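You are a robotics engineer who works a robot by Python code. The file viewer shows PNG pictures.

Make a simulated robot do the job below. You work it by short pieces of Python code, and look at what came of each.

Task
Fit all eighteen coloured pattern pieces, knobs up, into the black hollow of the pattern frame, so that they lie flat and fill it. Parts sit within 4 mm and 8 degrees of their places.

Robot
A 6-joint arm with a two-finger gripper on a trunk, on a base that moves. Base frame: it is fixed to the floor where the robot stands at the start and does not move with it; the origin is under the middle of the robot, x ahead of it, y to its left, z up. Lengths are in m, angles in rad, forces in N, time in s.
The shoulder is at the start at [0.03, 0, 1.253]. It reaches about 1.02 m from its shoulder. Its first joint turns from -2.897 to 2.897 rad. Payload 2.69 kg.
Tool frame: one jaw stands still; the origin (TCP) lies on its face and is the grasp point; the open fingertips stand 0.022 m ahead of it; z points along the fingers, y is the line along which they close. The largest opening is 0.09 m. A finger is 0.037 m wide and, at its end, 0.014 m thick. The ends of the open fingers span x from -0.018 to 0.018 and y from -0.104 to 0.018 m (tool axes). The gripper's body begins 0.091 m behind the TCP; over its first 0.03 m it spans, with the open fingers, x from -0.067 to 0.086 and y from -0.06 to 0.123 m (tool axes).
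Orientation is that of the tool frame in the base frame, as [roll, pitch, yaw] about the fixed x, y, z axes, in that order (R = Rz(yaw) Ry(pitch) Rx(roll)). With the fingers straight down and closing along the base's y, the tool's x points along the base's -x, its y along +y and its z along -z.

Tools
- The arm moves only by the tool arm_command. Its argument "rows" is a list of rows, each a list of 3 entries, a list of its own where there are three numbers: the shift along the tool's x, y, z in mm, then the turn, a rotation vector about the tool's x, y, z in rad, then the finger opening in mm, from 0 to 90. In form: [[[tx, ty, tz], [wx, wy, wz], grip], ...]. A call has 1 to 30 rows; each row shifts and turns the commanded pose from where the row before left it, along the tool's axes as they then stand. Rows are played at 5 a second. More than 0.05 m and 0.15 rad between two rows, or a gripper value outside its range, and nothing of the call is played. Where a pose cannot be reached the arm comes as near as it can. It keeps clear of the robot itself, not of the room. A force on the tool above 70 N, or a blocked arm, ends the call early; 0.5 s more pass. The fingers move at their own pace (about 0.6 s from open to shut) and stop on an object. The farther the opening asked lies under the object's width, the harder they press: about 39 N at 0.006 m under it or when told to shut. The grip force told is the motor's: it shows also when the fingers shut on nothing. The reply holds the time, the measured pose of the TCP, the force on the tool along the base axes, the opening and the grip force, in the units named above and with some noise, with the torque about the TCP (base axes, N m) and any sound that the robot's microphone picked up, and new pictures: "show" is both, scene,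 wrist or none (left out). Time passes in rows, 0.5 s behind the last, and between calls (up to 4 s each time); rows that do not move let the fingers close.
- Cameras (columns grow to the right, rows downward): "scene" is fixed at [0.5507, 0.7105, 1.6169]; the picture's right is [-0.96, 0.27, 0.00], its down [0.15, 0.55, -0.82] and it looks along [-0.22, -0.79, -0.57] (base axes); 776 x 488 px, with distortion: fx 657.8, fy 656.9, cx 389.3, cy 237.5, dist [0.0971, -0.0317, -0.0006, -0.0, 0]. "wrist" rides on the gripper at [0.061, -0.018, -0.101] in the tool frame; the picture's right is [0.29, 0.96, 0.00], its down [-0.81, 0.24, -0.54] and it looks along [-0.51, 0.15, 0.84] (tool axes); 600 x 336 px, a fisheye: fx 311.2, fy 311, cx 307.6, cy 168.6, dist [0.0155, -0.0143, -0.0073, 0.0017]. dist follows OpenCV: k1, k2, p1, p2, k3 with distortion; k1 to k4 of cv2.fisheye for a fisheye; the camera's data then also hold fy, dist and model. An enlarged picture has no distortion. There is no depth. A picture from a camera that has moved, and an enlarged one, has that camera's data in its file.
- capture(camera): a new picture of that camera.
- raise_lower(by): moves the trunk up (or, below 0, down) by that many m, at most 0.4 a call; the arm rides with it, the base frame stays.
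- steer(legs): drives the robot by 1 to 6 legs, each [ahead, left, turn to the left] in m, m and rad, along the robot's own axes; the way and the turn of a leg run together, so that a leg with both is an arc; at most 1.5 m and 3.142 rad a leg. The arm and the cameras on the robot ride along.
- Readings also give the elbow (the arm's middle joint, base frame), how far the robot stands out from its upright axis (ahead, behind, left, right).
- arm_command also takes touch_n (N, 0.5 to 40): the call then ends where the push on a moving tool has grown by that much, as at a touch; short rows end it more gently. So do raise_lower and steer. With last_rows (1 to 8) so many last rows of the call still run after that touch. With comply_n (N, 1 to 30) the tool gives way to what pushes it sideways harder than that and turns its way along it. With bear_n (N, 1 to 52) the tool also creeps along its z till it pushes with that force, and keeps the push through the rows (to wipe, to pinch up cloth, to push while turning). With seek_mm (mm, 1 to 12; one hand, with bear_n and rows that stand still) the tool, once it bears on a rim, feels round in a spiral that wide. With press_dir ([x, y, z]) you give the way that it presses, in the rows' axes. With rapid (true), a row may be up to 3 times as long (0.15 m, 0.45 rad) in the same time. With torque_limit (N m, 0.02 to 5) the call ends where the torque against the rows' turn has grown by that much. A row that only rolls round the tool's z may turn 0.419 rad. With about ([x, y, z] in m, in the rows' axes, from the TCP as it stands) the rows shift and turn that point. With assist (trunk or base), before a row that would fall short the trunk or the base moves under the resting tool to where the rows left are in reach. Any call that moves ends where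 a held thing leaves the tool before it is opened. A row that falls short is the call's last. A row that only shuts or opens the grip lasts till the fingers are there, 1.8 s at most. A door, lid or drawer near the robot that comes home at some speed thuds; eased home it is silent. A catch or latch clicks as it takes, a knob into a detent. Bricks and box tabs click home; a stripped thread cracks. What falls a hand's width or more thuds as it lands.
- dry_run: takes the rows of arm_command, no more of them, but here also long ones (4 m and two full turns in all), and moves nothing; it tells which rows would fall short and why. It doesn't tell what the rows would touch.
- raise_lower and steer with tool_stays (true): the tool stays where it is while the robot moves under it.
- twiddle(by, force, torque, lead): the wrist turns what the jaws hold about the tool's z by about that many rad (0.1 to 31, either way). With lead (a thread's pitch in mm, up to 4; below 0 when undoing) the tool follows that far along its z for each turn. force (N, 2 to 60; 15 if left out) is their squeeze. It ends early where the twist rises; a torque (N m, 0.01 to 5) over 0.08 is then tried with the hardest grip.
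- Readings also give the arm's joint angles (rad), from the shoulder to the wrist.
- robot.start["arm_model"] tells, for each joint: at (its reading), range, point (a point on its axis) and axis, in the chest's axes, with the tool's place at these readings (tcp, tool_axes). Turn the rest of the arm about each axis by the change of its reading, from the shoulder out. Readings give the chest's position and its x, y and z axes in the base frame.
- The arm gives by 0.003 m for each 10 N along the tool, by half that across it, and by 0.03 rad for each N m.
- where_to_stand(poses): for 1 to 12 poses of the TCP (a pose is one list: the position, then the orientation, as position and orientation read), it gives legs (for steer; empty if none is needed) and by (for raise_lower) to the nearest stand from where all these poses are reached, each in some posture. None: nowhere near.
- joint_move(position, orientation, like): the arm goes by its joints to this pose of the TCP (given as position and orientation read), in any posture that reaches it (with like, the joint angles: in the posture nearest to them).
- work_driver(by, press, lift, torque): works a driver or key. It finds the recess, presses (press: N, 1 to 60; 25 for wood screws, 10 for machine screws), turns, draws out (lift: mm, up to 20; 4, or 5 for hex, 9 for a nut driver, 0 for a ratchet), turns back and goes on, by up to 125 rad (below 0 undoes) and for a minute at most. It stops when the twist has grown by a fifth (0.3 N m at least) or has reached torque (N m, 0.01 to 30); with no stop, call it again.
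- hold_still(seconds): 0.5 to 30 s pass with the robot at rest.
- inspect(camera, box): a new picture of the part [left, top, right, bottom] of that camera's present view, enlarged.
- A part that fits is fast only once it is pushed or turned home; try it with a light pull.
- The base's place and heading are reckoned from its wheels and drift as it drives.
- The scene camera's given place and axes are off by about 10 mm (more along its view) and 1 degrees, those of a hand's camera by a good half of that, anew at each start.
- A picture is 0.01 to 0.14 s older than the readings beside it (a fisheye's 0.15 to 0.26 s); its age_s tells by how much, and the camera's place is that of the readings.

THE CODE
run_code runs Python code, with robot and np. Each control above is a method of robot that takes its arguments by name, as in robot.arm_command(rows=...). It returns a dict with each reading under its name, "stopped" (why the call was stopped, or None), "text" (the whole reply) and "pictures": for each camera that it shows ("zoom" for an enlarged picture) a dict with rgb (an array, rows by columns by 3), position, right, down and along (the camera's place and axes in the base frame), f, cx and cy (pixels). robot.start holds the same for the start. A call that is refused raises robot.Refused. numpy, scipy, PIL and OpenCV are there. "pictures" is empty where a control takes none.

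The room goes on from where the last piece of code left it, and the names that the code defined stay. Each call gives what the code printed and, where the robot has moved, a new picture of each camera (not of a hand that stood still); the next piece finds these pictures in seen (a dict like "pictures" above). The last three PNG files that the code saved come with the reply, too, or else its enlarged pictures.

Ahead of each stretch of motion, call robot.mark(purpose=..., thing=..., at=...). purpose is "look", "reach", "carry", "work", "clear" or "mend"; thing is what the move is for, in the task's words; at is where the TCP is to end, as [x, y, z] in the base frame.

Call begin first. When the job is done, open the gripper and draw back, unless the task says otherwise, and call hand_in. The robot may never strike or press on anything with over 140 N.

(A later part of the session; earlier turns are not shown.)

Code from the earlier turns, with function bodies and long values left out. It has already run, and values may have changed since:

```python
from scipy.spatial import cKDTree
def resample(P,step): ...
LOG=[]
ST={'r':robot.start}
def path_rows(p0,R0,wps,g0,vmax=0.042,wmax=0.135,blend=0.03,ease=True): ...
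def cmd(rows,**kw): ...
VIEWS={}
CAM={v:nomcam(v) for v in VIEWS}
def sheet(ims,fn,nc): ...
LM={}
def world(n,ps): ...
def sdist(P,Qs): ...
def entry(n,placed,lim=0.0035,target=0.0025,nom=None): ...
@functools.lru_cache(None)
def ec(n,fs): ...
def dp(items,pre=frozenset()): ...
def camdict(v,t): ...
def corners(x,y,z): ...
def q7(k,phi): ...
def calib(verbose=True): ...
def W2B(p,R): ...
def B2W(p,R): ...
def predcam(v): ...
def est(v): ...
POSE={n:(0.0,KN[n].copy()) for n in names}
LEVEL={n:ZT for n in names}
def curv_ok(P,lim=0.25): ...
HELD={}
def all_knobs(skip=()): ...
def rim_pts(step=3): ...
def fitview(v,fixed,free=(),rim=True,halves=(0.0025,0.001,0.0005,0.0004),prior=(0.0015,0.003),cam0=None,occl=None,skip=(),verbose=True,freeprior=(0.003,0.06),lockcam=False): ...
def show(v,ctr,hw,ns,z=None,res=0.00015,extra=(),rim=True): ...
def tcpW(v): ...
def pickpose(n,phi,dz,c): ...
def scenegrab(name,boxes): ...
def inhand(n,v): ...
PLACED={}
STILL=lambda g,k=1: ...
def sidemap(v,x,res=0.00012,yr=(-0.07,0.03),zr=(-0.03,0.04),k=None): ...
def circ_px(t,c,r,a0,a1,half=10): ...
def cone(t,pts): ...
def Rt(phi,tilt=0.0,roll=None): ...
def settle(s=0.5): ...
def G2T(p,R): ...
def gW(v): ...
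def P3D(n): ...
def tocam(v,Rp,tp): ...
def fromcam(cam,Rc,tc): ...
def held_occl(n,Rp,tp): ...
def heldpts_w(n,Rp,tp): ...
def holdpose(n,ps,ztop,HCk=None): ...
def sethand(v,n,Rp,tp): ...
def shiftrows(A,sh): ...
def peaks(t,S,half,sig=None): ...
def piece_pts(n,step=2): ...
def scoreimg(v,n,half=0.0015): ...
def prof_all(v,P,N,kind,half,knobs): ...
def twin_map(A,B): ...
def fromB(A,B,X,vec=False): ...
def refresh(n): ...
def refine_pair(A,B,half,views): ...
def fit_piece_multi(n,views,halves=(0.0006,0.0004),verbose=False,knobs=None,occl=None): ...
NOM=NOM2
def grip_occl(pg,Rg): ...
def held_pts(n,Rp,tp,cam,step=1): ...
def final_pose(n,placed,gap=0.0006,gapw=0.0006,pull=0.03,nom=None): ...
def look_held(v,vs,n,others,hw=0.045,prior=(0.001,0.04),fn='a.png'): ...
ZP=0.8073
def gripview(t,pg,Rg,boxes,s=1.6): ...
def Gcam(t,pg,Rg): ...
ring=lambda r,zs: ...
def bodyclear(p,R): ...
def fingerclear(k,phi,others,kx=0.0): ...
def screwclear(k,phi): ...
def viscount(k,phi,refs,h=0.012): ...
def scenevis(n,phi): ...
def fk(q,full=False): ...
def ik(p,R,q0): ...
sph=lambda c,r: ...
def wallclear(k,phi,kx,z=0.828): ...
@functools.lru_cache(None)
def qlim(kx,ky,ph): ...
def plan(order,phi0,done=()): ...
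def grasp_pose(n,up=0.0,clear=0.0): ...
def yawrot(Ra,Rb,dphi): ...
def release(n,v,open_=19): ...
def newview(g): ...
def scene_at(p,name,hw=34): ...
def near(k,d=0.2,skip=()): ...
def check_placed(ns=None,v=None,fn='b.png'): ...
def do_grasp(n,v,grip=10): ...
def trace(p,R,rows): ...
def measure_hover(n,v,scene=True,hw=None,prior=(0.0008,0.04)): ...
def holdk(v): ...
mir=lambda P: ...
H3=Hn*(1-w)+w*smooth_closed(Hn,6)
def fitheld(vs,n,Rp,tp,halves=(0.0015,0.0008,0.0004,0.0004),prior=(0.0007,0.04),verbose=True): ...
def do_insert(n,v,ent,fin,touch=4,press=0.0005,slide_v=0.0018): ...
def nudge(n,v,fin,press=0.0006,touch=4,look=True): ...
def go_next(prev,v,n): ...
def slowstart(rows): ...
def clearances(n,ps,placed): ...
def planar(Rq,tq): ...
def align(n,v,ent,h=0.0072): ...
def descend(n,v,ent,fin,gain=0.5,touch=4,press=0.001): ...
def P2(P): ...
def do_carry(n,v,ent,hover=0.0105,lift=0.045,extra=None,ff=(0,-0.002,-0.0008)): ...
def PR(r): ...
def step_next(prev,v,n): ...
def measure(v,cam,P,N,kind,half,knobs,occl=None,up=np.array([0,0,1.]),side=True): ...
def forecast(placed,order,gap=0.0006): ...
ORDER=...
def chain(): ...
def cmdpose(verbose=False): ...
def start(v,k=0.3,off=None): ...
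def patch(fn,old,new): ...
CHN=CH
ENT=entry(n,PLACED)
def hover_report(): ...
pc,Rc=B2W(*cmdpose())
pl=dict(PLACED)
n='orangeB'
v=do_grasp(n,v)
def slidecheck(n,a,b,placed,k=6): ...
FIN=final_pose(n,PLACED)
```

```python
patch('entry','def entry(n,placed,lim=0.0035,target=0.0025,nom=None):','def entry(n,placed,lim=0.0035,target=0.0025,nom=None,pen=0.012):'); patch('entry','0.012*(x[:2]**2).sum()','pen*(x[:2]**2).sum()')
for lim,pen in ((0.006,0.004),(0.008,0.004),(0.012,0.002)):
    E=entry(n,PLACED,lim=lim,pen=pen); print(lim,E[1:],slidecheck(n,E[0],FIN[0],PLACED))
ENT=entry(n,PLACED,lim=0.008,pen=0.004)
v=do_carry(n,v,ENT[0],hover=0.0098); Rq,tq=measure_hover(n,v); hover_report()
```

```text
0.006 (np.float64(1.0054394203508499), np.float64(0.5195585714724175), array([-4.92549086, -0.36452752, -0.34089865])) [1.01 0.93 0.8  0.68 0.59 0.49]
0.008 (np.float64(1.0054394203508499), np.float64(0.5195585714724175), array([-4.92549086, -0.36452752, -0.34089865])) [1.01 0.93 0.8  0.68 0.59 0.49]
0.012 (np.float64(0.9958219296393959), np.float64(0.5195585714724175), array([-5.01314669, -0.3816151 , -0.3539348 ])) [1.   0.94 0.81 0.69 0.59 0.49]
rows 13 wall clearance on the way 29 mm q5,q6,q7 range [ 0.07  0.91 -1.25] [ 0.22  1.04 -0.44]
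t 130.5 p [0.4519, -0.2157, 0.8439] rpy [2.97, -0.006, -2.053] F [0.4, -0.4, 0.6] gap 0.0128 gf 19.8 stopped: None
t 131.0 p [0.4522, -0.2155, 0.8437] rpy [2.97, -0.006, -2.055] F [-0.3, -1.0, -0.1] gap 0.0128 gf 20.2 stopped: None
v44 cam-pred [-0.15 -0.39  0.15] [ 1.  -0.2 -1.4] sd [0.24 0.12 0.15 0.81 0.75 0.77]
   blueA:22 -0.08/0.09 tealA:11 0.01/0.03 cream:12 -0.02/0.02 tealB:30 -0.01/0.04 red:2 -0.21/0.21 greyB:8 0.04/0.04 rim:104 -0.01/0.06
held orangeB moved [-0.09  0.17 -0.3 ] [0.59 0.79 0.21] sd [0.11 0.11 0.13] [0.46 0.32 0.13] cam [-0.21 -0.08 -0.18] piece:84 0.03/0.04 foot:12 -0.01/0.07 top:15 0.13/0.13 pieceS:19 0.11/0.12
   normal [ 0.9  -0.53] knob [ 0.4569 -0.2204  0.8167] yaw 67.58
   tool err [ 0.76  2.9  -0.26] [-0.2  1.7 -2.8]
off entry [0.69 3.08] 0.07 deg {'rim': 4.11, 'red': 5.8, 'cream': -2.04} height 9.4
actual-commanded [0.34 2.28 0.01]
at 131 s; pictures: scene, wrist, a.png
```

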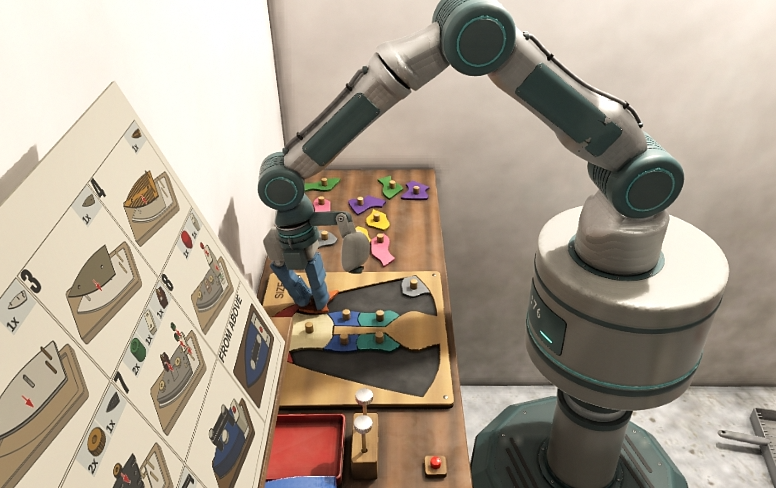

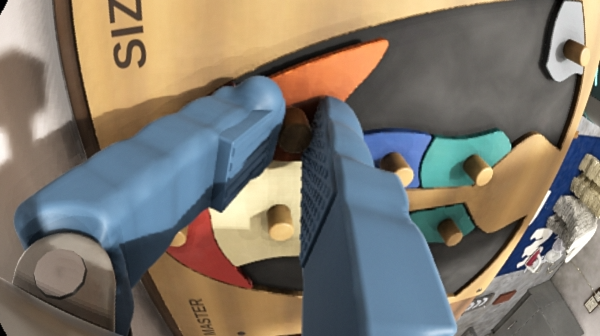

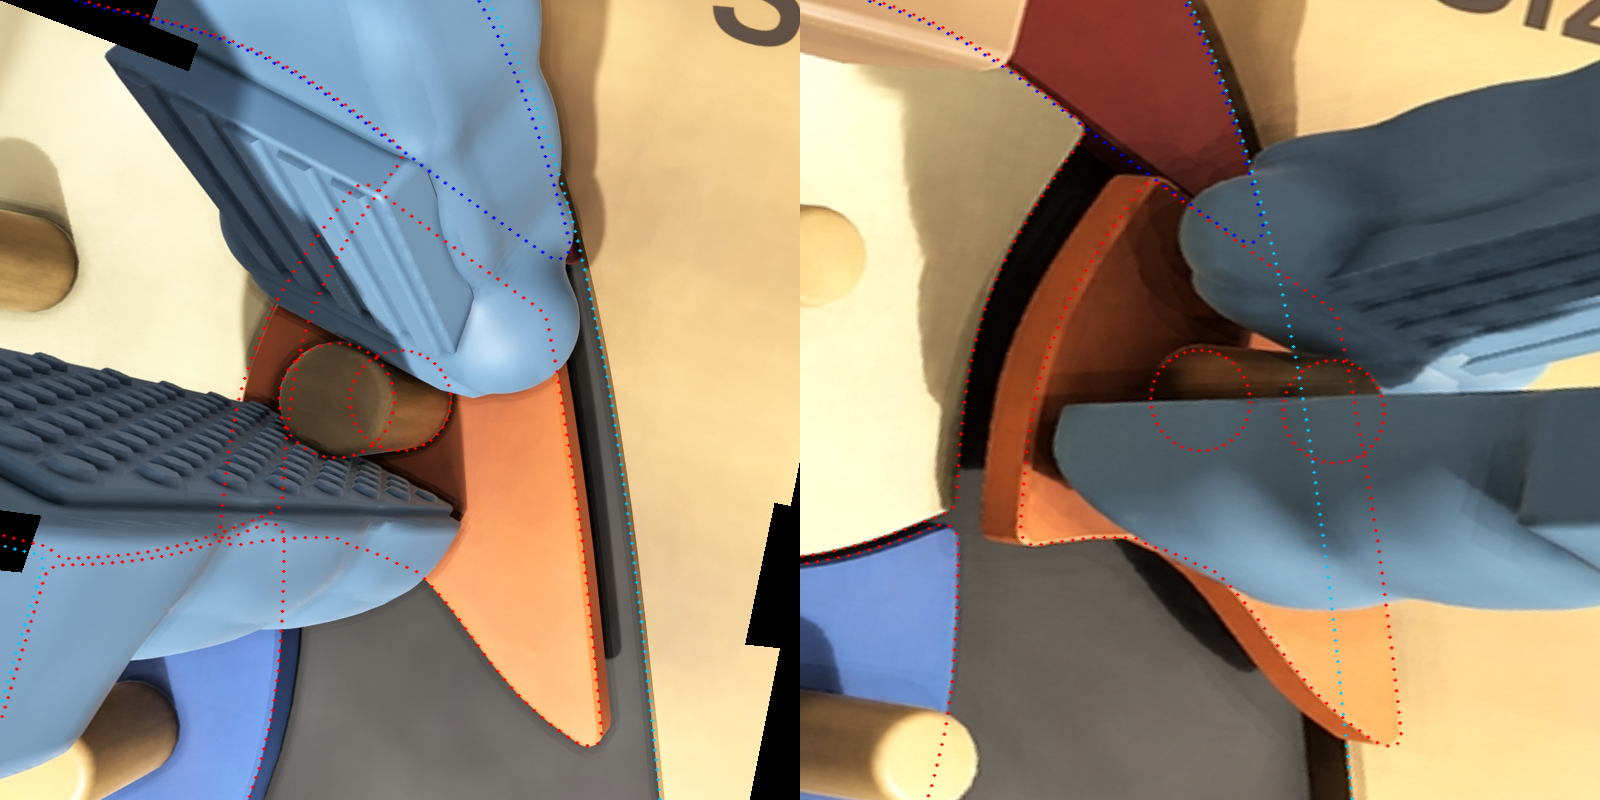

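```python
patch('align','def align(n,v,ent,h=0.0072):','def align(n,v,ent,h=0.0072,k=0.5):'); patch('align','start(v,0.3)','start(v,k)')
v=align(n,v,ENT[0],h=0.0075); pc,Rc=B2W(*cmdpose()); print('actual-commanded',((tcpW(v)[0]-pc)*1e3).round(2))
```

```text
t 132.0 p [0.4507, -0.2184, 0.8415] rpy [2.994, -0.01, -2.057] F [-0.1, 1.3, -0.3] gap 0.0128 gf 19.6 stopped: None
t 132.5 p [0.4505, -0.2184, 0.8414] rpy [2.994, -0.01, -2.057] F [-0.4, 0.1, 0.0] gap 0.0128 gf 19.6 stopped: None
v45 cam-pred [ 0.09 -0.09  0.47] [ 0.8  0.8 -0.1] sd [0.24 0.13 0.18 0.97 0.82 0.77]
   blueA:22 -0.06/0.09 tealA:11 0.00/0.02 cream:12 -0.02/0.02 tealB:28 -0.01/0.03 red:1 -0.24/0.24 greyB:6 0.06/0.06 rim:100 0.00/0.07
held orangeB moved [-0.03  0.01 -0.09] [-0.18  0.42  0.15] sd [0.11 0.11 0.12] [0.45 0.31 0.14] cam [-0.1  -0.04 -0.1 ] piece:84 0.01/0.03 foot:12 0.02/0.05 top:15 0.04/0.04 pieceS:17 0.07/0.09
   normal [0.32 0.45] knob [ 0.4567 -0.2232  0.8146] yaw 67.72
   tool err [ 0.5   0.39 -0.25] [-4.3 -2.   0.8]
   off entry [0.57 0.24] 0.21 deg height 7.0..7.7 clearances {'rim': 1.31, 'red': 4.23, 'cream': 0.84}
actual-commanded [ 0.55  1.48 -0.13]
at 133 s; pictures: scene, wrist, a.png
```

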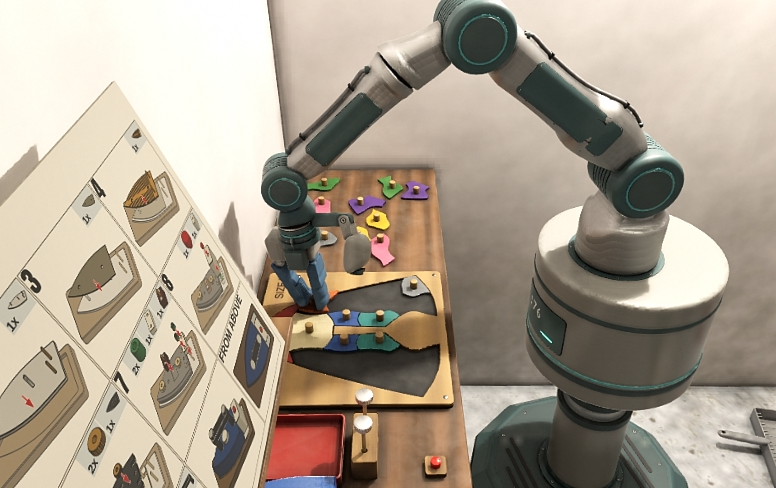

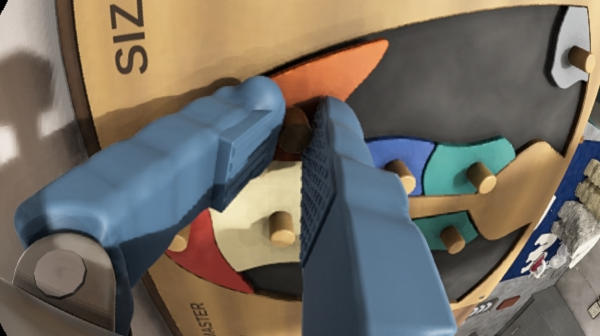

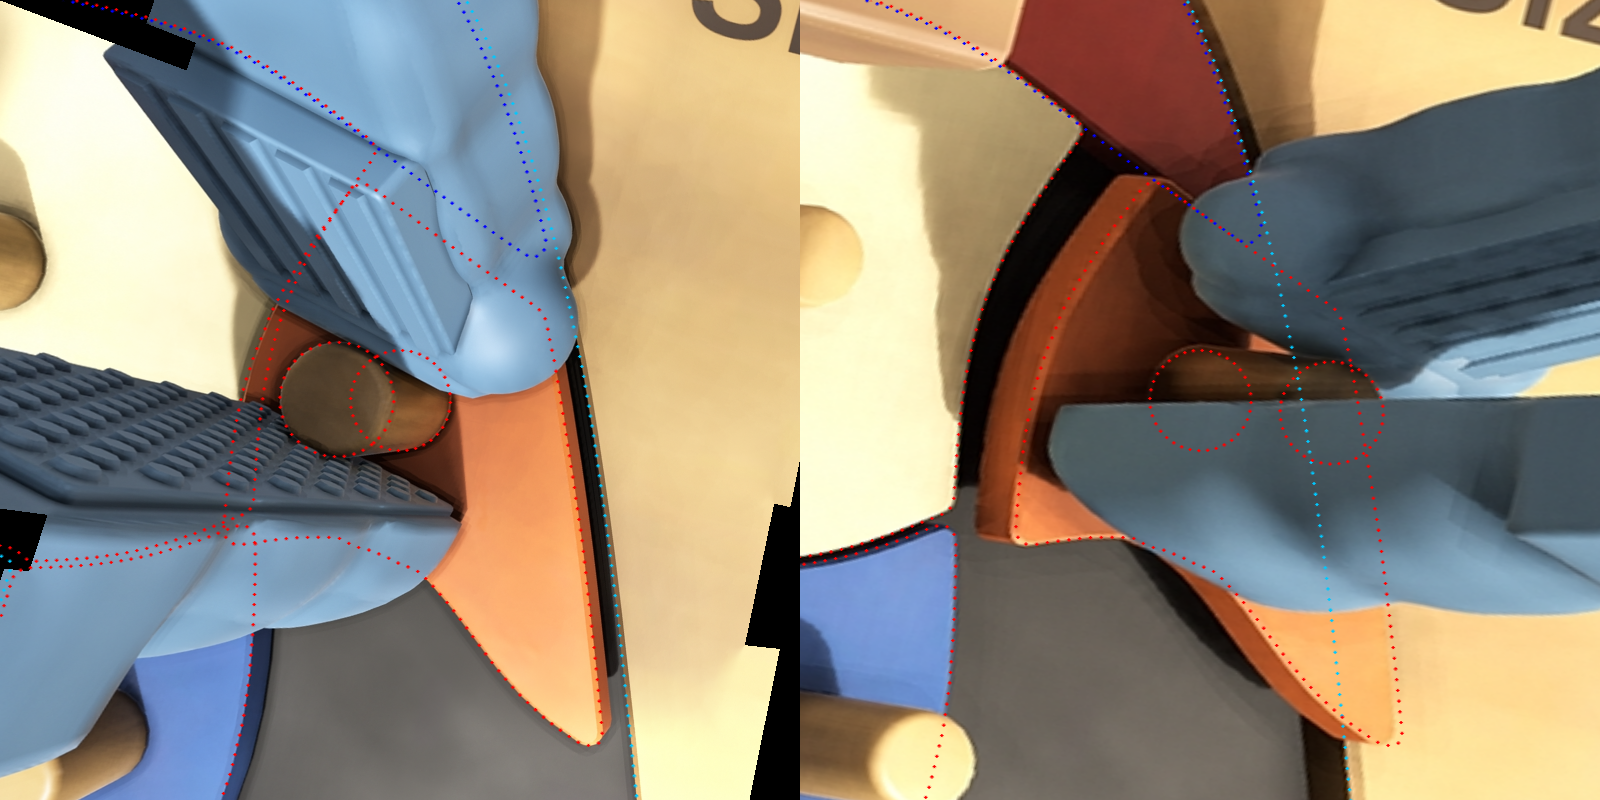

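```python
def insert(n,v,ent,fin,k=0.6,touch=4,press=0.0006,slide_v=0.0017,hs=0.0018):
    p0,R0=start(v,k); g=ST['g']; Rq,tq=fromcam(CAM[v],*HELD['cam'])
    w1=holdpose(n,ent,min(tq[2]-0.0003,ZP+0.0072)); w2=holdpose(n,ent,ZP+hs); w3=holdpose(n,fin,ZP+0.0009); w4=holdpose(n,fin,ZP-press)
    rows=path_rows(p0,R0,[(*w1,g)],g,vmax=0.0025,wmax=0.025,ease=False)+path_rows(*w1,[(*w2,g),(*w3,g),(*w4,g)],g,vmax=slide_v,blend=0,ease=False)
    r=cmd(rows,touch_n=touch); settle()
    if r['stopped']: CHN['stop']=len(LOG)-1
    v2=newview('tight'); VIEWS[v2]['target']=w4
    Rq,tq=measure_hover(n,v2)
    a=np.arctan2(Rq[1,0],Rq[0,0]); dz=(LM[n]@Rq[2,:2]+tq[2]-ZP)*1e3
    POSE[n]=(a,tq[:2].copy()); LEVEL[n]=ZP
    print('   FINAL off aim',((tq[:2]-fin[1])*1e3).round(2),'%.2f deg'%((np.degrees(a-fin[0])+180)%360-180),'top above seated level %.2f..%.2f mm'%(dz.min(),dz.max()),clearances(n,POSE[n],PLACED),'off nominal',((POSE[n][1]-NOM[n][1])*1e3).round(2))
    pc,Rc=B2W(*cmdpose()); print('actual-commanded',((tcpW(v2)[0]-pc)*1e3).round(2))
    return v2
v=insert(n,v,ENT[0],FIN[0],k=0.7)
```

```text
t 134.6 p [0.4543, -0.2201, 0.8341] rpy [2.991, 0.003, -2.05] F [-0.6, -0.2, 0.1] gap 0.0128 gf 20.0 stopped: None
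t 135.1 p [0.4543, -0.2201, 0.8341] rpy [2.993, 0.003, -2.05] F [0.2, 0.4, 0.8] gap 0.0128 gf 20.1 stopped: None
v46 cam-pred [ 0.62  0.49 -0.19] [ 0.9  0.8 -0.6] sd [0.3  0.18 0.36 1.81 1.26 1.1 ]
   blueA:18 -0.09/0.10 tealA:9 0.02/0.03 cream:9 0.03/0.08 tealB:21 -0.01/0.03 red:1 -0.27/0.27 greyB:0 0.04/0.06 rim:55 0.02/0.07
held orangeB moved [-0.52  0.16 -0.36] [ 0.31  0.59 -0.34] sd [0.12 0.12 0.11] [0.36 0.25 0.12] cam [-0.15 -0.15 -0.54] piece:86 0.02/0.04 foot:12 -0.01/0.06 top:13 0.05/0.05 pieceS:24 0.06/0.08
   normal [ 0.66 -0.51] knob [ 0.4602 -0.2233  0.8071] yaw 67.77
   tool err [-1.02 -0.41  0.44] [ 6.1  1.5 -6. ]
   FINAL off aim [-1.42 -0.28] -0.69 deg top above seated level -0.50..0.27 mm {'rim': 0.58, 'red': 1.37, 'cream': 0.64} off nominal [-0.8  -0.19]
actual-commanded [-0.68  0.62  0.42]
at 135 s; pictures: scene, wrist, a.png
```

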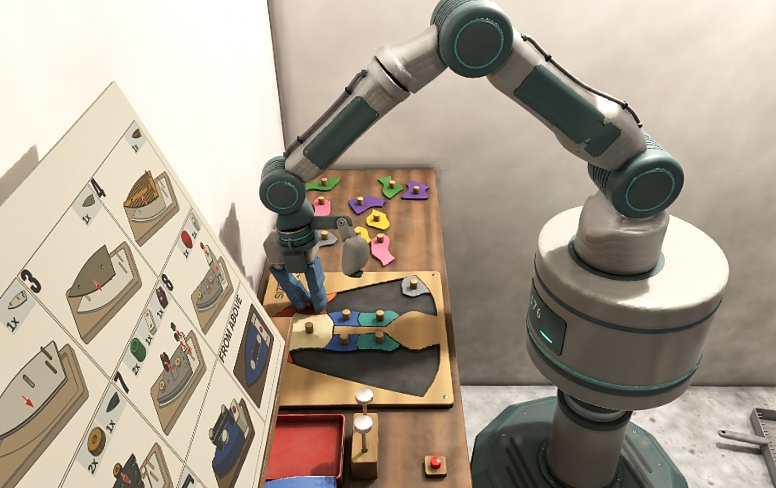

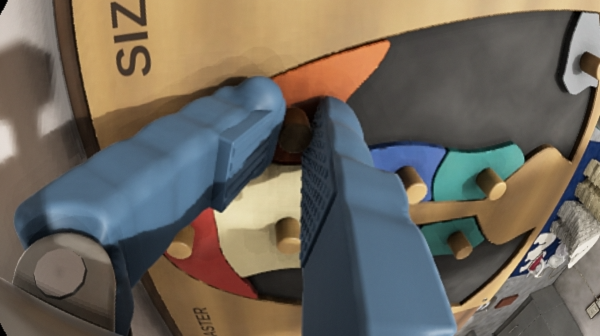

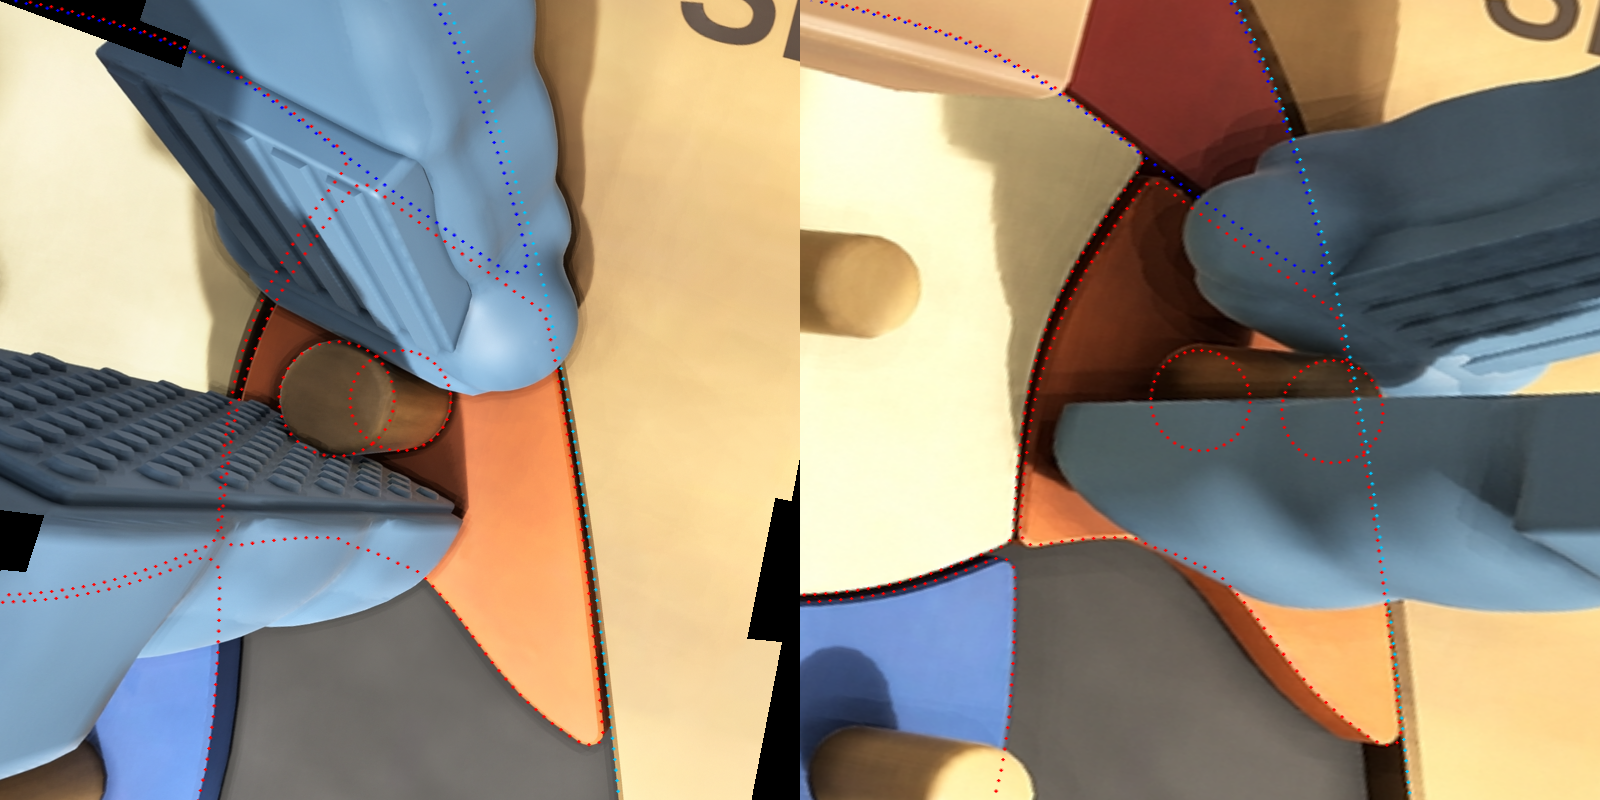

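```python
v=nudge(n,v,(FIN[0][0]-0.002,FIN[0][1]+np.array([0.0004,0.0])),press=0.0001)
print(clearances(n,POSE[n],PLACED), ((POSE[n][1]-NOM[n][1])*1e3).round(2)); pc,Rc=B2W(*cmdpose()); print('actual-commanded',((tcpW(v)[0]-pc)*1e3).round(2))
```

```text
t 135.8 p [0.4563, -0.2182, 0.8341] rpy [3.006, -0.002, -2.035] F [-0.3, 0.2, 0.5] gap 0.0128 gf 19.1 stopped: None
t 136.3 p [0.4563, -0.2182, 0.8341] rpy [3.006, -0.001, -2.035] F [0.1, -0.1, 1.4] gap 0.0128 gf 19.8 stopped: None
v47 cam-pred [0.23 0.45 0.19] [ 1.5  1.1 -1.8] sd [0.3  0.18 0.25 1.31 1.12 1.08]
   blueA:18 -0.05/0.08 tealA:9 0.02/0.03 cream:5 -0.03/0.04 tealB:21 -0.01/0.03 red:2 -0.21/0.21 rim:58 0.01/0.05
held orangeB moved [-0.33  0.28 -0.42] [ 0.68  0.91 -0.12] sd [0.11 0.13 0.13] [0.41 0.29 0.13] cam [-0.27 -0.12 -0.36] piece:87 0.03/0.04 foot:12 -0.01/0.04 top:17 0.06/0.06 pieceS:18 0.11/0.11
   normal [ 0.97 -0.46] knob [ 0.4621 -0.2227  0.807 ] yaw 68.43
   tool err [ 0.17  0.16 -0.05] [-2.2  0.6  3.3]
   FINAL off aim [0.03 0.3 ] 0.09 deg top above seated level -0.79..0.28 mm
{'rim': 0.79, 'red': 0.38, 'cream': 0.15} [1.05 0.39]
actual-commanded [-0.5   0.76  0.36]
at 136 s; pictures: scene, wrist, a.png
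```

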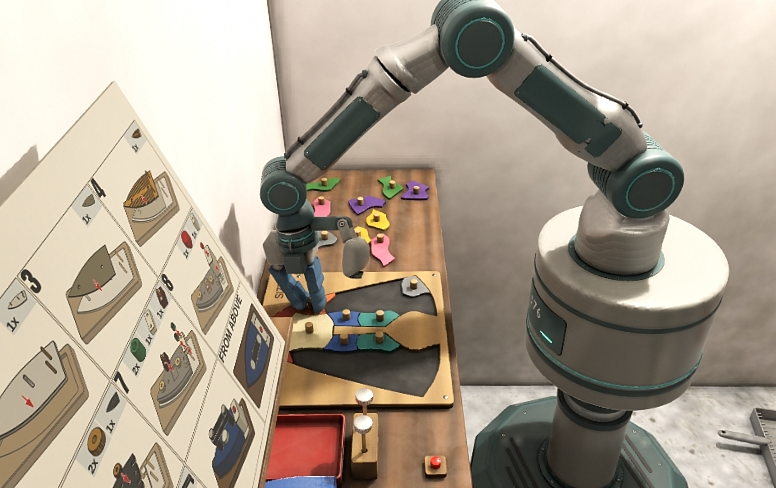

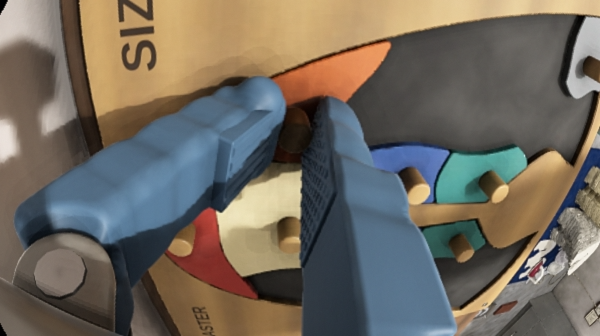

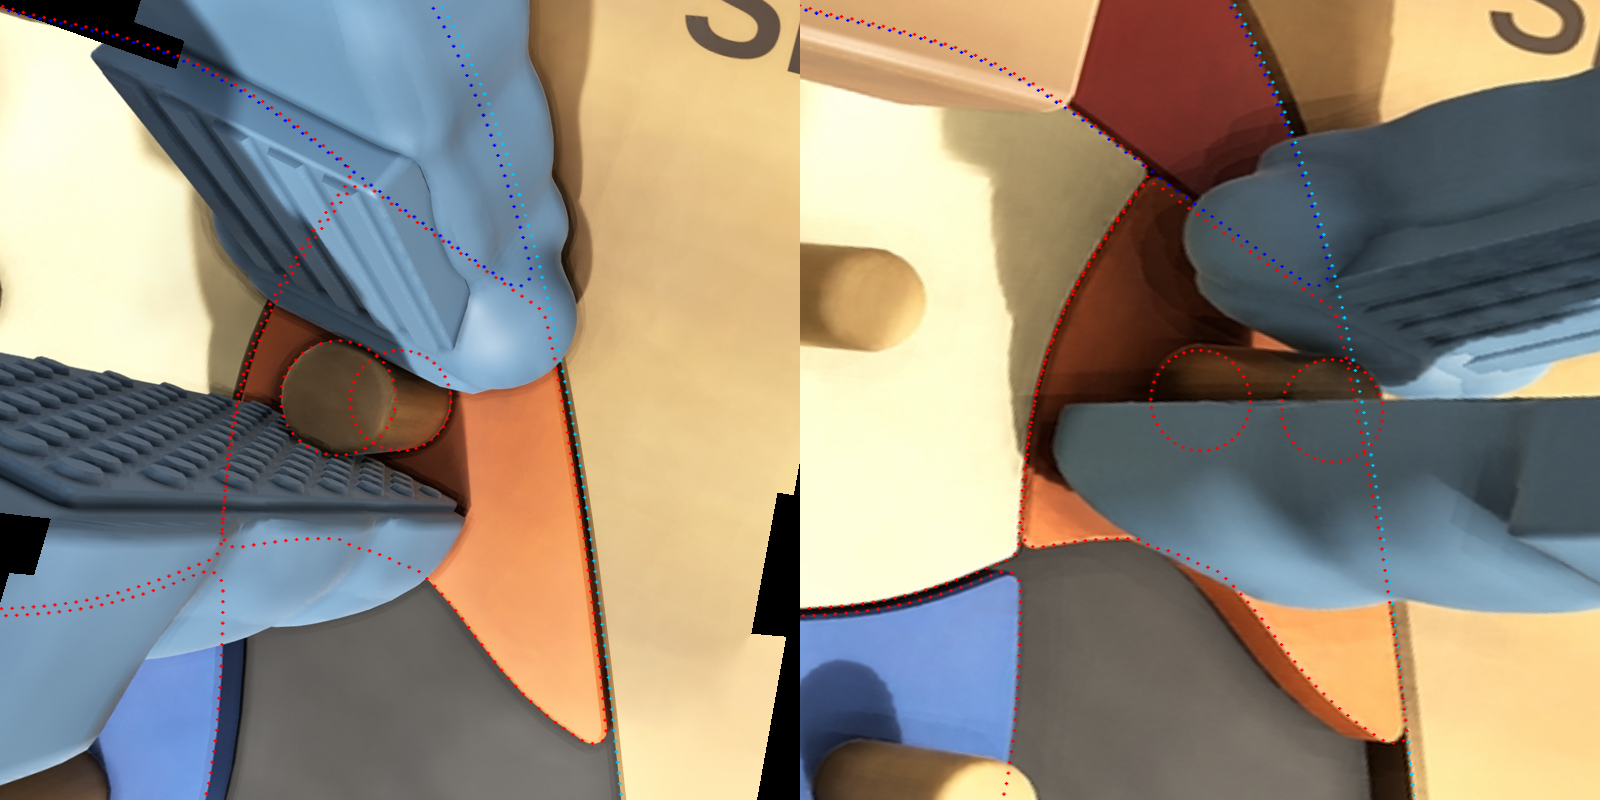

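```python
patch('measure_hover','prior=(0.0008,0.04)','prior=(0.0005,0.008)'); patch('do_grasp','prior=(0.0012,0.03)','prior=(0.0012,0.012)')
v=step_next('orangeB',v,'orangeA'); n='orangeA'; print('wall clearance now %.0f, at grasp %.0f'%(bodyclear(*tcpW(v))*1e3,bodyclear(*grasp_pose(n))*1e3))
```

```text
t 137.2 p [0.4562, -0.2182, 0.8338] rpy [3.002, -0.004, -2.035] F [-0.1, 0.3, -0.5] gap 0.0186 gf 0.0 stopped: None
rows 12 detour 0 wall clearance 11 q5,q6,q7 [ 0.06  0.97 -1.26] [ 0.17  1.1  -0.62]
t 140.2 p [0.4319, -0.5133, 0.853] rpy [2.962, 0.004, 3.054] F [-0.1, -0.1, -0.2] gap 0.0186 gf 0.0 stopped: None
t 140.7 p [0.4323, -0.513, 0.8529] rpy [2.962, 0.004, 3.056] F [-0.4, 1.0, -0.7] gap 0.0186 gf 0.0 stopped: None
v48 cam-pred [ 0.22  0.06 -0.19] [ 0.9  1.1 -1.3] sd [0.25 0.14 0.05 0.66 1.61 0.27]
   greenL:53 0.01/0.03 pinkA:176 0.04/0.04 purpleB:17 0.16/0.16 orangeA:24 0.05/0.05 greyA:89 -0.00/0.03 yellowB:34 0.04/0.04
he [ 0.0575 -0.0186 -0.1023] [-5.1 -0.2 10.3] Y [-2.4  2.2  1.6 -0.1  0.5 -5.1 -2.4] rms [0.41 0.52 0.41 1.32 1.05 0.87]
reach err [ 0.02 -0.65 -1.12] [3.8 0.5 0.4]
orangeB moved [ 0.91 -0.36] 0.01 deg w 116 mad 0.12
      off nominal [1.96 0.03] 0.31 deg
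cream moved [-0.15 -0.05] 0.09 deg w 245 mad 0.06
      off nominal [ 1.13 -0.28] 0.01 deg
release shift in tool x,y [-0.08 -0.97] {'rim': 0.25, 'red': -0.58, 'cream': 0.12}
wall clearance now 11, at grasp 12
at 141 s; pictures: scene, wrist, a.png
```

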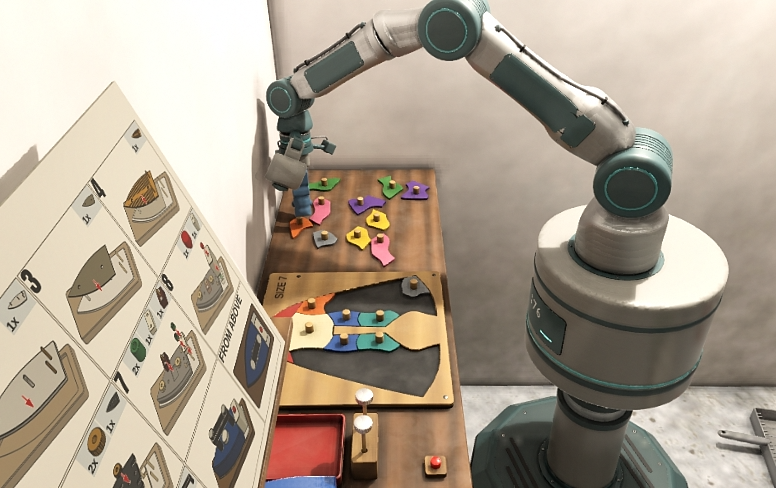

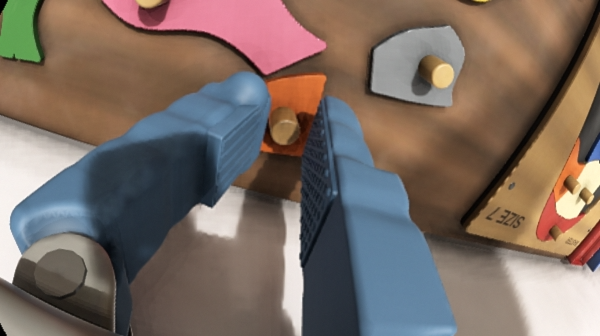

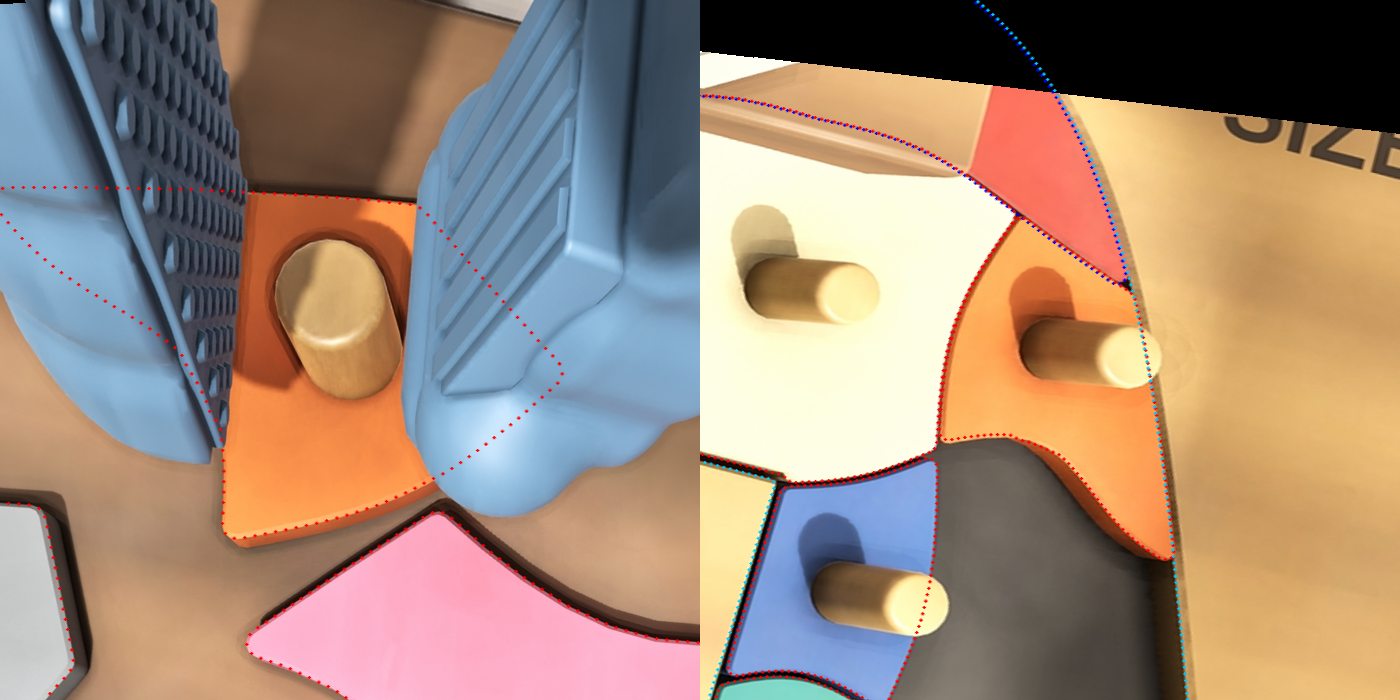

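```python
m='orangeB'
vs=scene_at(np.r_[POSE[m][1],ZP],'scene_g',hw=30)
im0=show('scene_g',POSE[m][1]+[-0.008,0],0.048,[],z=ZP,res=0.048/400,rim=False)
im1=show('scene_g',POSE[m][1]+[-0.008,0],0.048,list(PLACED),z=ZP,res=0.048/400)
sheet([im0,im1],'a.png',2)
```

```text
at 141 s; pictures: a.png
```

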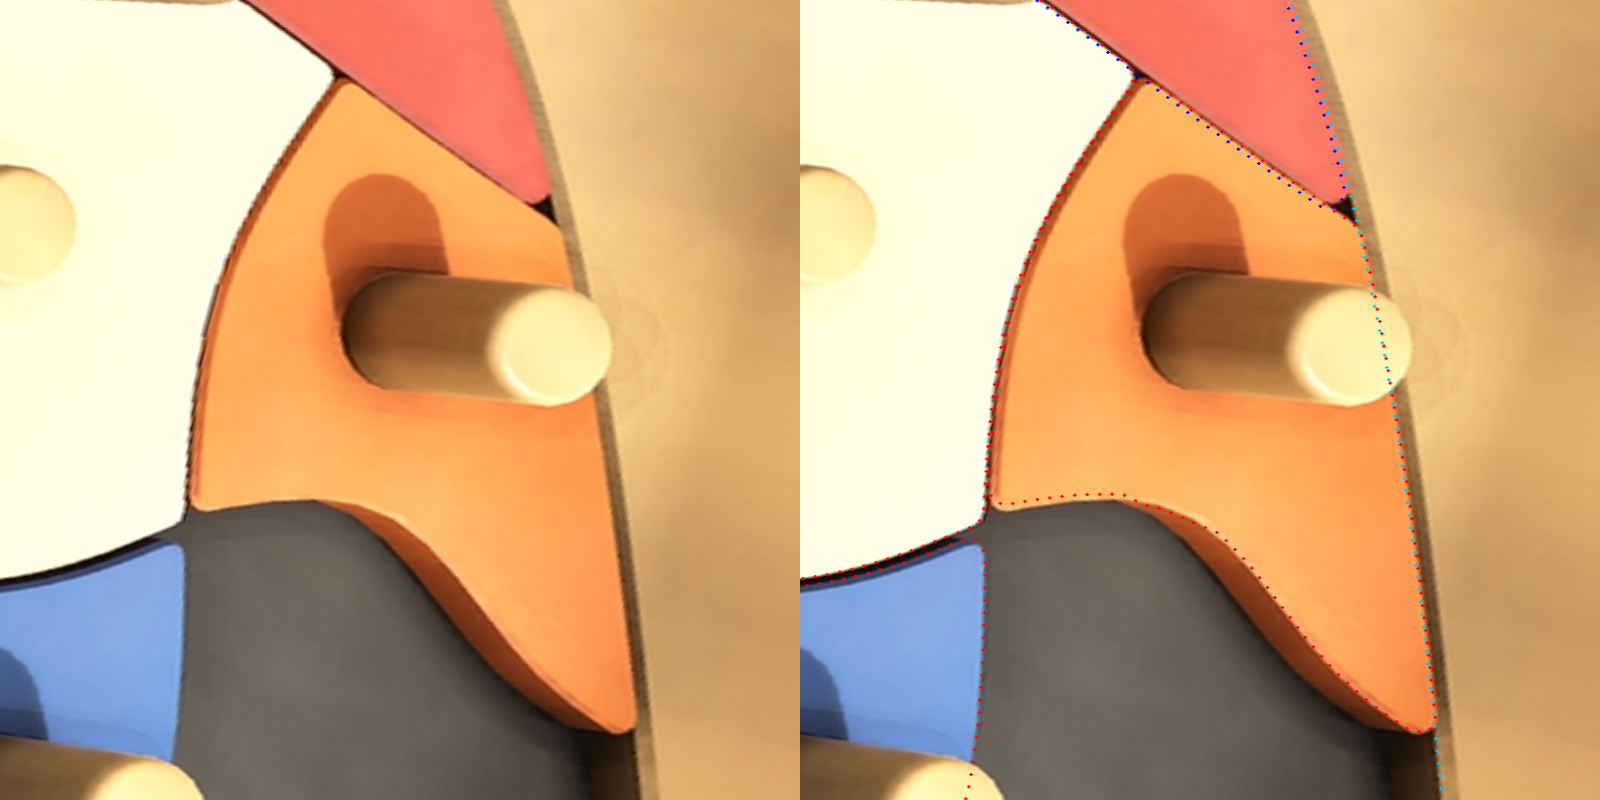

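```python
patch('fit_piece_multi','Wt.append(ww*w)','Wt.append(ww*w*freew(n,P[idx]))')
def freew(n,P):
    if n not in PLACED: return 1
    Q=np.vstack([H3]+[world(m,POSE[m]) for m in PLACED if m!=n]); d=cKDTree(Q).query(P[:,:2])[0]
    return np.where(d<0.0025,0.15,1)
POSE[m]=(POSE[m][0],POSE[m][1]+[-0.0007,0.0002])
for mm in ['orangeB','cream','blueA']:
    fit_piece_multi(mm,[('scene_f',1)],halves=(0.001,0.0006,0.0004),verbose=True,occl=grip_occl(*gW(v))); PLACED[mm]=POSE[mm]
    print('      off nominal',((POSE[mm][1]-NOM[mm][1])*1e3).round(2),'%.2f deg'%((np.degrees(POSE[mm][0]-NOM[mm][0])+180)%360-180))
print(clearances(m,POSE[m],{k:x for k,x in PLACED.items() if k!=m}))
patch('check_placed','halves=(0.0016,0.0008,0.0005)','halves=(0.0012,0.0007,0.0004)')
im1=show('scene_g',POSE[m][1]+[-0.008,0],0.048,list(PLACED),z=ZP,res=0.048/400); sheet([im1],'b.png',1)
v=do_grasp(n,v)
FIN=final_pose(n,PLACED); print(FIN[1:])
for lim,pen in ((0.0035,0.012),(0.008,0.004)):
    E=entry(n,PLACED,lim=lim,pen=pen); print(lim,E[1:],slidecheck(n,E[0],FIN[0],PLACED))
```

```text
orangeB moved [ 0.15 -0.01] 0.72 deg w 82 mad 0.05
      off nominal [1.41 0.22] 1.04 deg
cream moved [0.   0.01] 0.04 deg w 104 mad 0.05
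      off nominal [ 1.13 -0.27] 0.05 deg
blueA moved [-0.03  0.06] 0.13 deg w 31 mad 0.04
      off nominal [ 1.19 -0.72] 0.05 deg
{'rim': 0.04, 'red': -0.02, 'cream': 0.09}
t 142.9 p [0.4315, -0.5108, 0.8292] rpy [2.968, 0.004, 3.055] F [-0.9, 0.0, -0.1] gap 0.0129 gf 17.9 stopped: None
t 143.4 p [0.4315, -0.5108, 0.8292] rpy [2.968, 0.004, 3.055] F [-0.8, 1.2, 1.3] gap 0.0129 gf 18.4 stopped: None
v49 cam-pred [ 0.07  0.55 -0.13] [ 1.1 -0.3 -1.1] sd [0.23 0.13 0.05 0.69 1.79 0.33]
   greenL:29 0.03/0.04 pinkA:176 0.03/0.04 purpleB:10 0.16/0.16 greyA:74 0.01/0.02 yellowB:25 0.04/0.04
held orangeA moved [ 0.3   0.36 -0.32] [ 0.18 -0.21  0.45] sd [0.12 0.13 0.17] [0.32 0.19 0.2 ] cam [-0.02  0.   -0.  ] piece:27 -0.01/0.02 top:24 -0.03/0.03 pieceS:34 -0.00/0.04
   foot [-11.15  -4.12  27.17] normal in level frame [ 0.2 -0.2] z 0.8011 tool err [-0.89  0.12  0.78]
(array([ 0.67999964, -0.38248202, -0.08905397]), np.float64(0.5235344811229207), np.float64(1.0506905427558428))
0.0035 (np.float64(0.9215834913815459), np.float64(0.5395240595779055), array([-2.94849428,  1.9276653 ,  0.2395153 ])) [0.92 0.83 0.74 0.68 0.61 0.52]
0.008 (np.float64(1.0917648496361796), np.float64(0.5395240595779055), array([-4.96223997,  3.26949454,  0.42129995])) [1.09 1.08 0.92 0.78 0.66 0.52]
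at 143 s; pictures: scene, wrist, b.png, a.png
```

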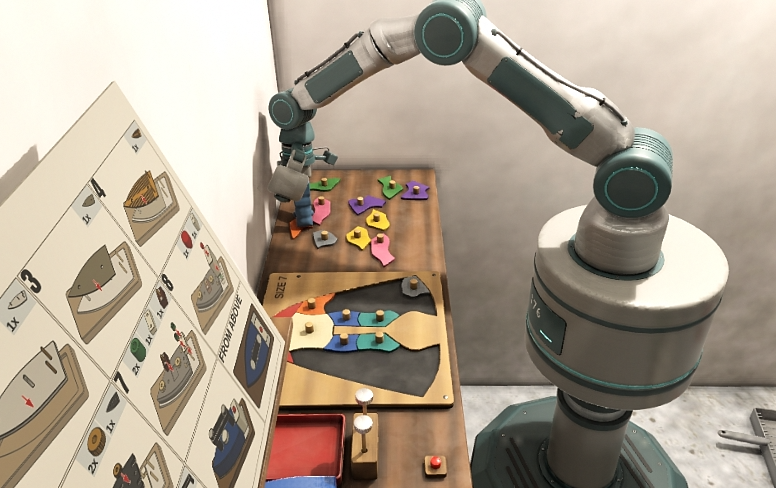

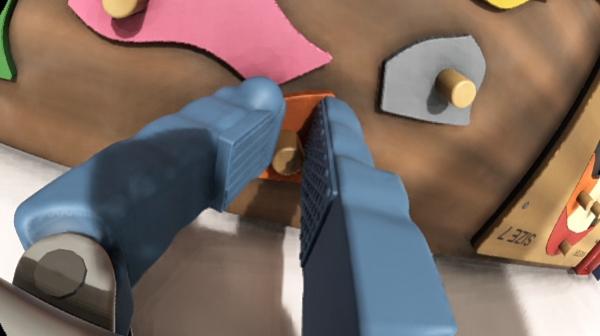

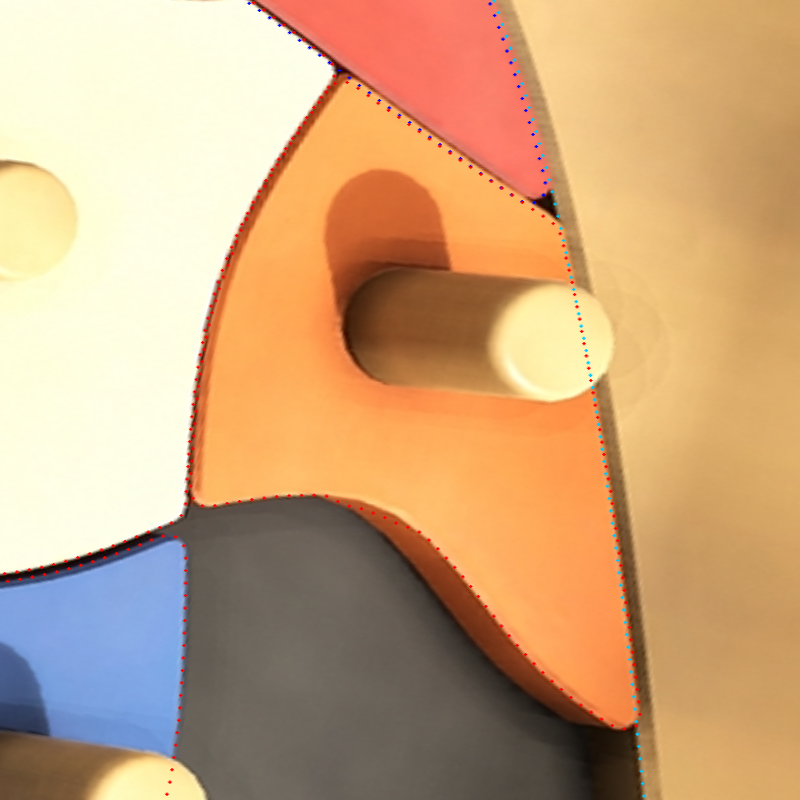

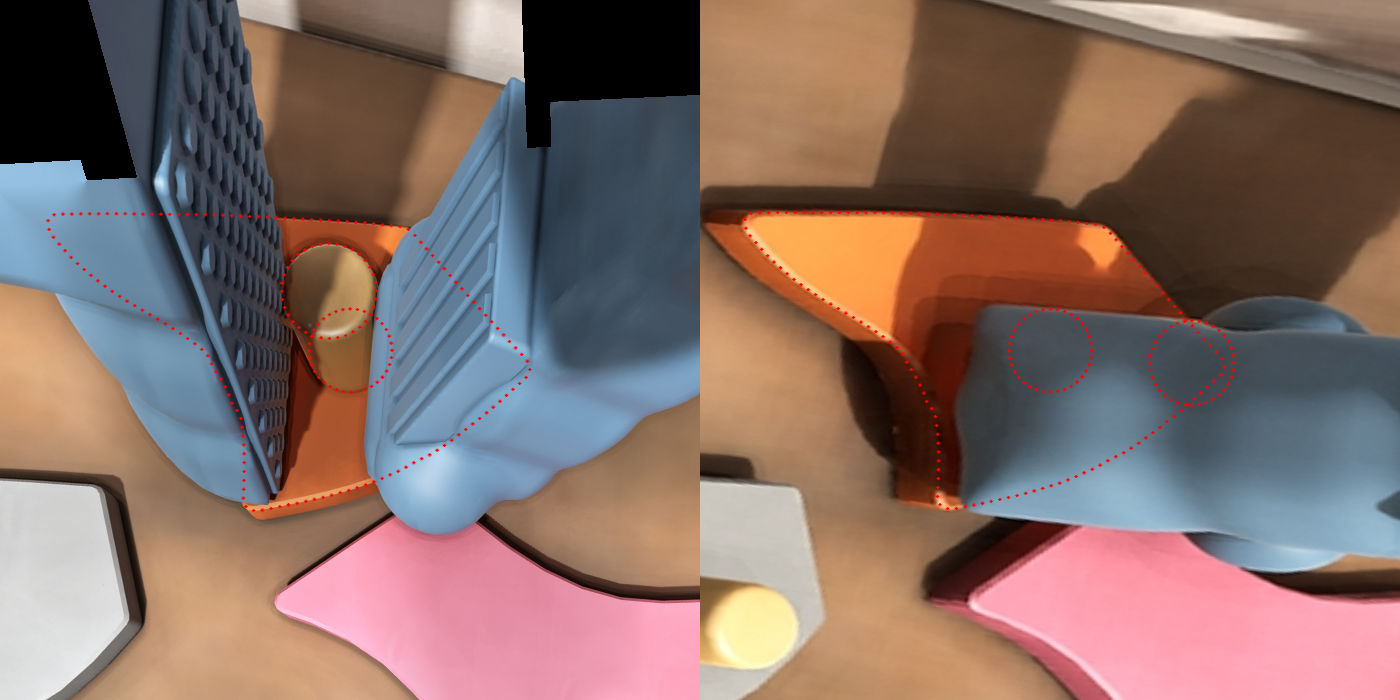

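```python
mm='red'
fit_piece_multi(mm,[('scene_f',1),('v48',0.3),('v42',0.3)],halves=(0.001,0.0006,0.0004),verbose=True); PLACED[mm]=POSE[mm]
print('      off nominal',((POSE[mm][1]-NOM[mm][1])*1e3).round(2),'%.2f deg'%((np.degrees(POSE[mm][0]-NOM[mm][0])+180)%360-180),clearances(mm,POSE[mm],{k:x for k,x in PLACED.items() if k!=mm}))
FIN=final_pose(n,PLACED); ENT=entry(n,PLACED,lim=0.0055,pen=0.004); print(FIN[1:],ENT[1:],slidecheck(n,ENT[0],FIN[0],PLACED))
v=do_carry(n,v,ENT[0],hover=0.0098); Rq,tq=measure_hover(n,v); hover_report()
```

```text
red moved [ 0.23 -0.44] 0.03 deg w 19 mad 0.06
      off nominal [0.48 0.  ] 0.04 deg {'rim': 0.21, 'cream': 0.07, 'orangeB': 0.45}
(array([ 0.77290769, -0.41790099, -0.06660411]), np.float64(0.5165738886447457), np.float64(1.0833206317774107)) (np.float64(1.1173642633474434), np.float64(0.5395240595779055), array([-4.60421689,  3.02200215,  0.41020236])) [1.12 1.01 0.87 0.74 0.64 0.52]
rows 14 wall clearance on the way 12 mm q5,q6,q7 range [ 0.14  1.   -0.9 ] [ 0.18  1.1  -0.61]
t 147.3 p [0.4787, -0.0983, 0.8442] rpy [2.971, 0.002, -2.259] F [0.2, 0.1, -0.8] gap 0.0129 gf 17.2 stopped: None
t 147.8 p [0.4787, -0.0981, 0.8442] rpy [2.971, 0.002, -2.259] F [-0.1, -0.8, -0.4] gap 0.0129 gf 17.5 stopped: None
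v50 cam-pred [ 0.4  -1.32  0.14] [ 3.5 -0.3 -1.6] sd [0.13 0.2  0.04 1.31 0.83 0.44]
   tealA:66 0.05/0.05 cream:149 -0.04/0.04 red:159 -0.03/0.10 orangeB:11 -0.07/0.07 blueB:92 -0.02/0.04 rim:91 -0.06/0.10
held orangeA moved [ 0.09  0.18 -0.33] [-0.03 -0.04  0.02] sd [0.09 0.09 0.09] [0.18 0.2  0.16] cam [ 0.05  0.11 -0.  ] piece:27 0.02/0.02 foot:6 0.23/0.23 top:23 0.02/0.03 pieceS:46 0.02/0.05
   normal [-0.16 -0.12] knob [ 0.491  -0.0942  0.816 ] yaw 55.99
   tool err [ 2.21  1.26 -0.85] [ 1.8 -1.8  0.4]
off entry [2.35 1.47] 0.04 deg {'rim': -1.28, 'red': 2.81, 'cream': 3.43} height 8.7
actual-commanded [ 1.67  0.05 -0.57]
at 148 s; pictures: scene, wrist, a.png
```

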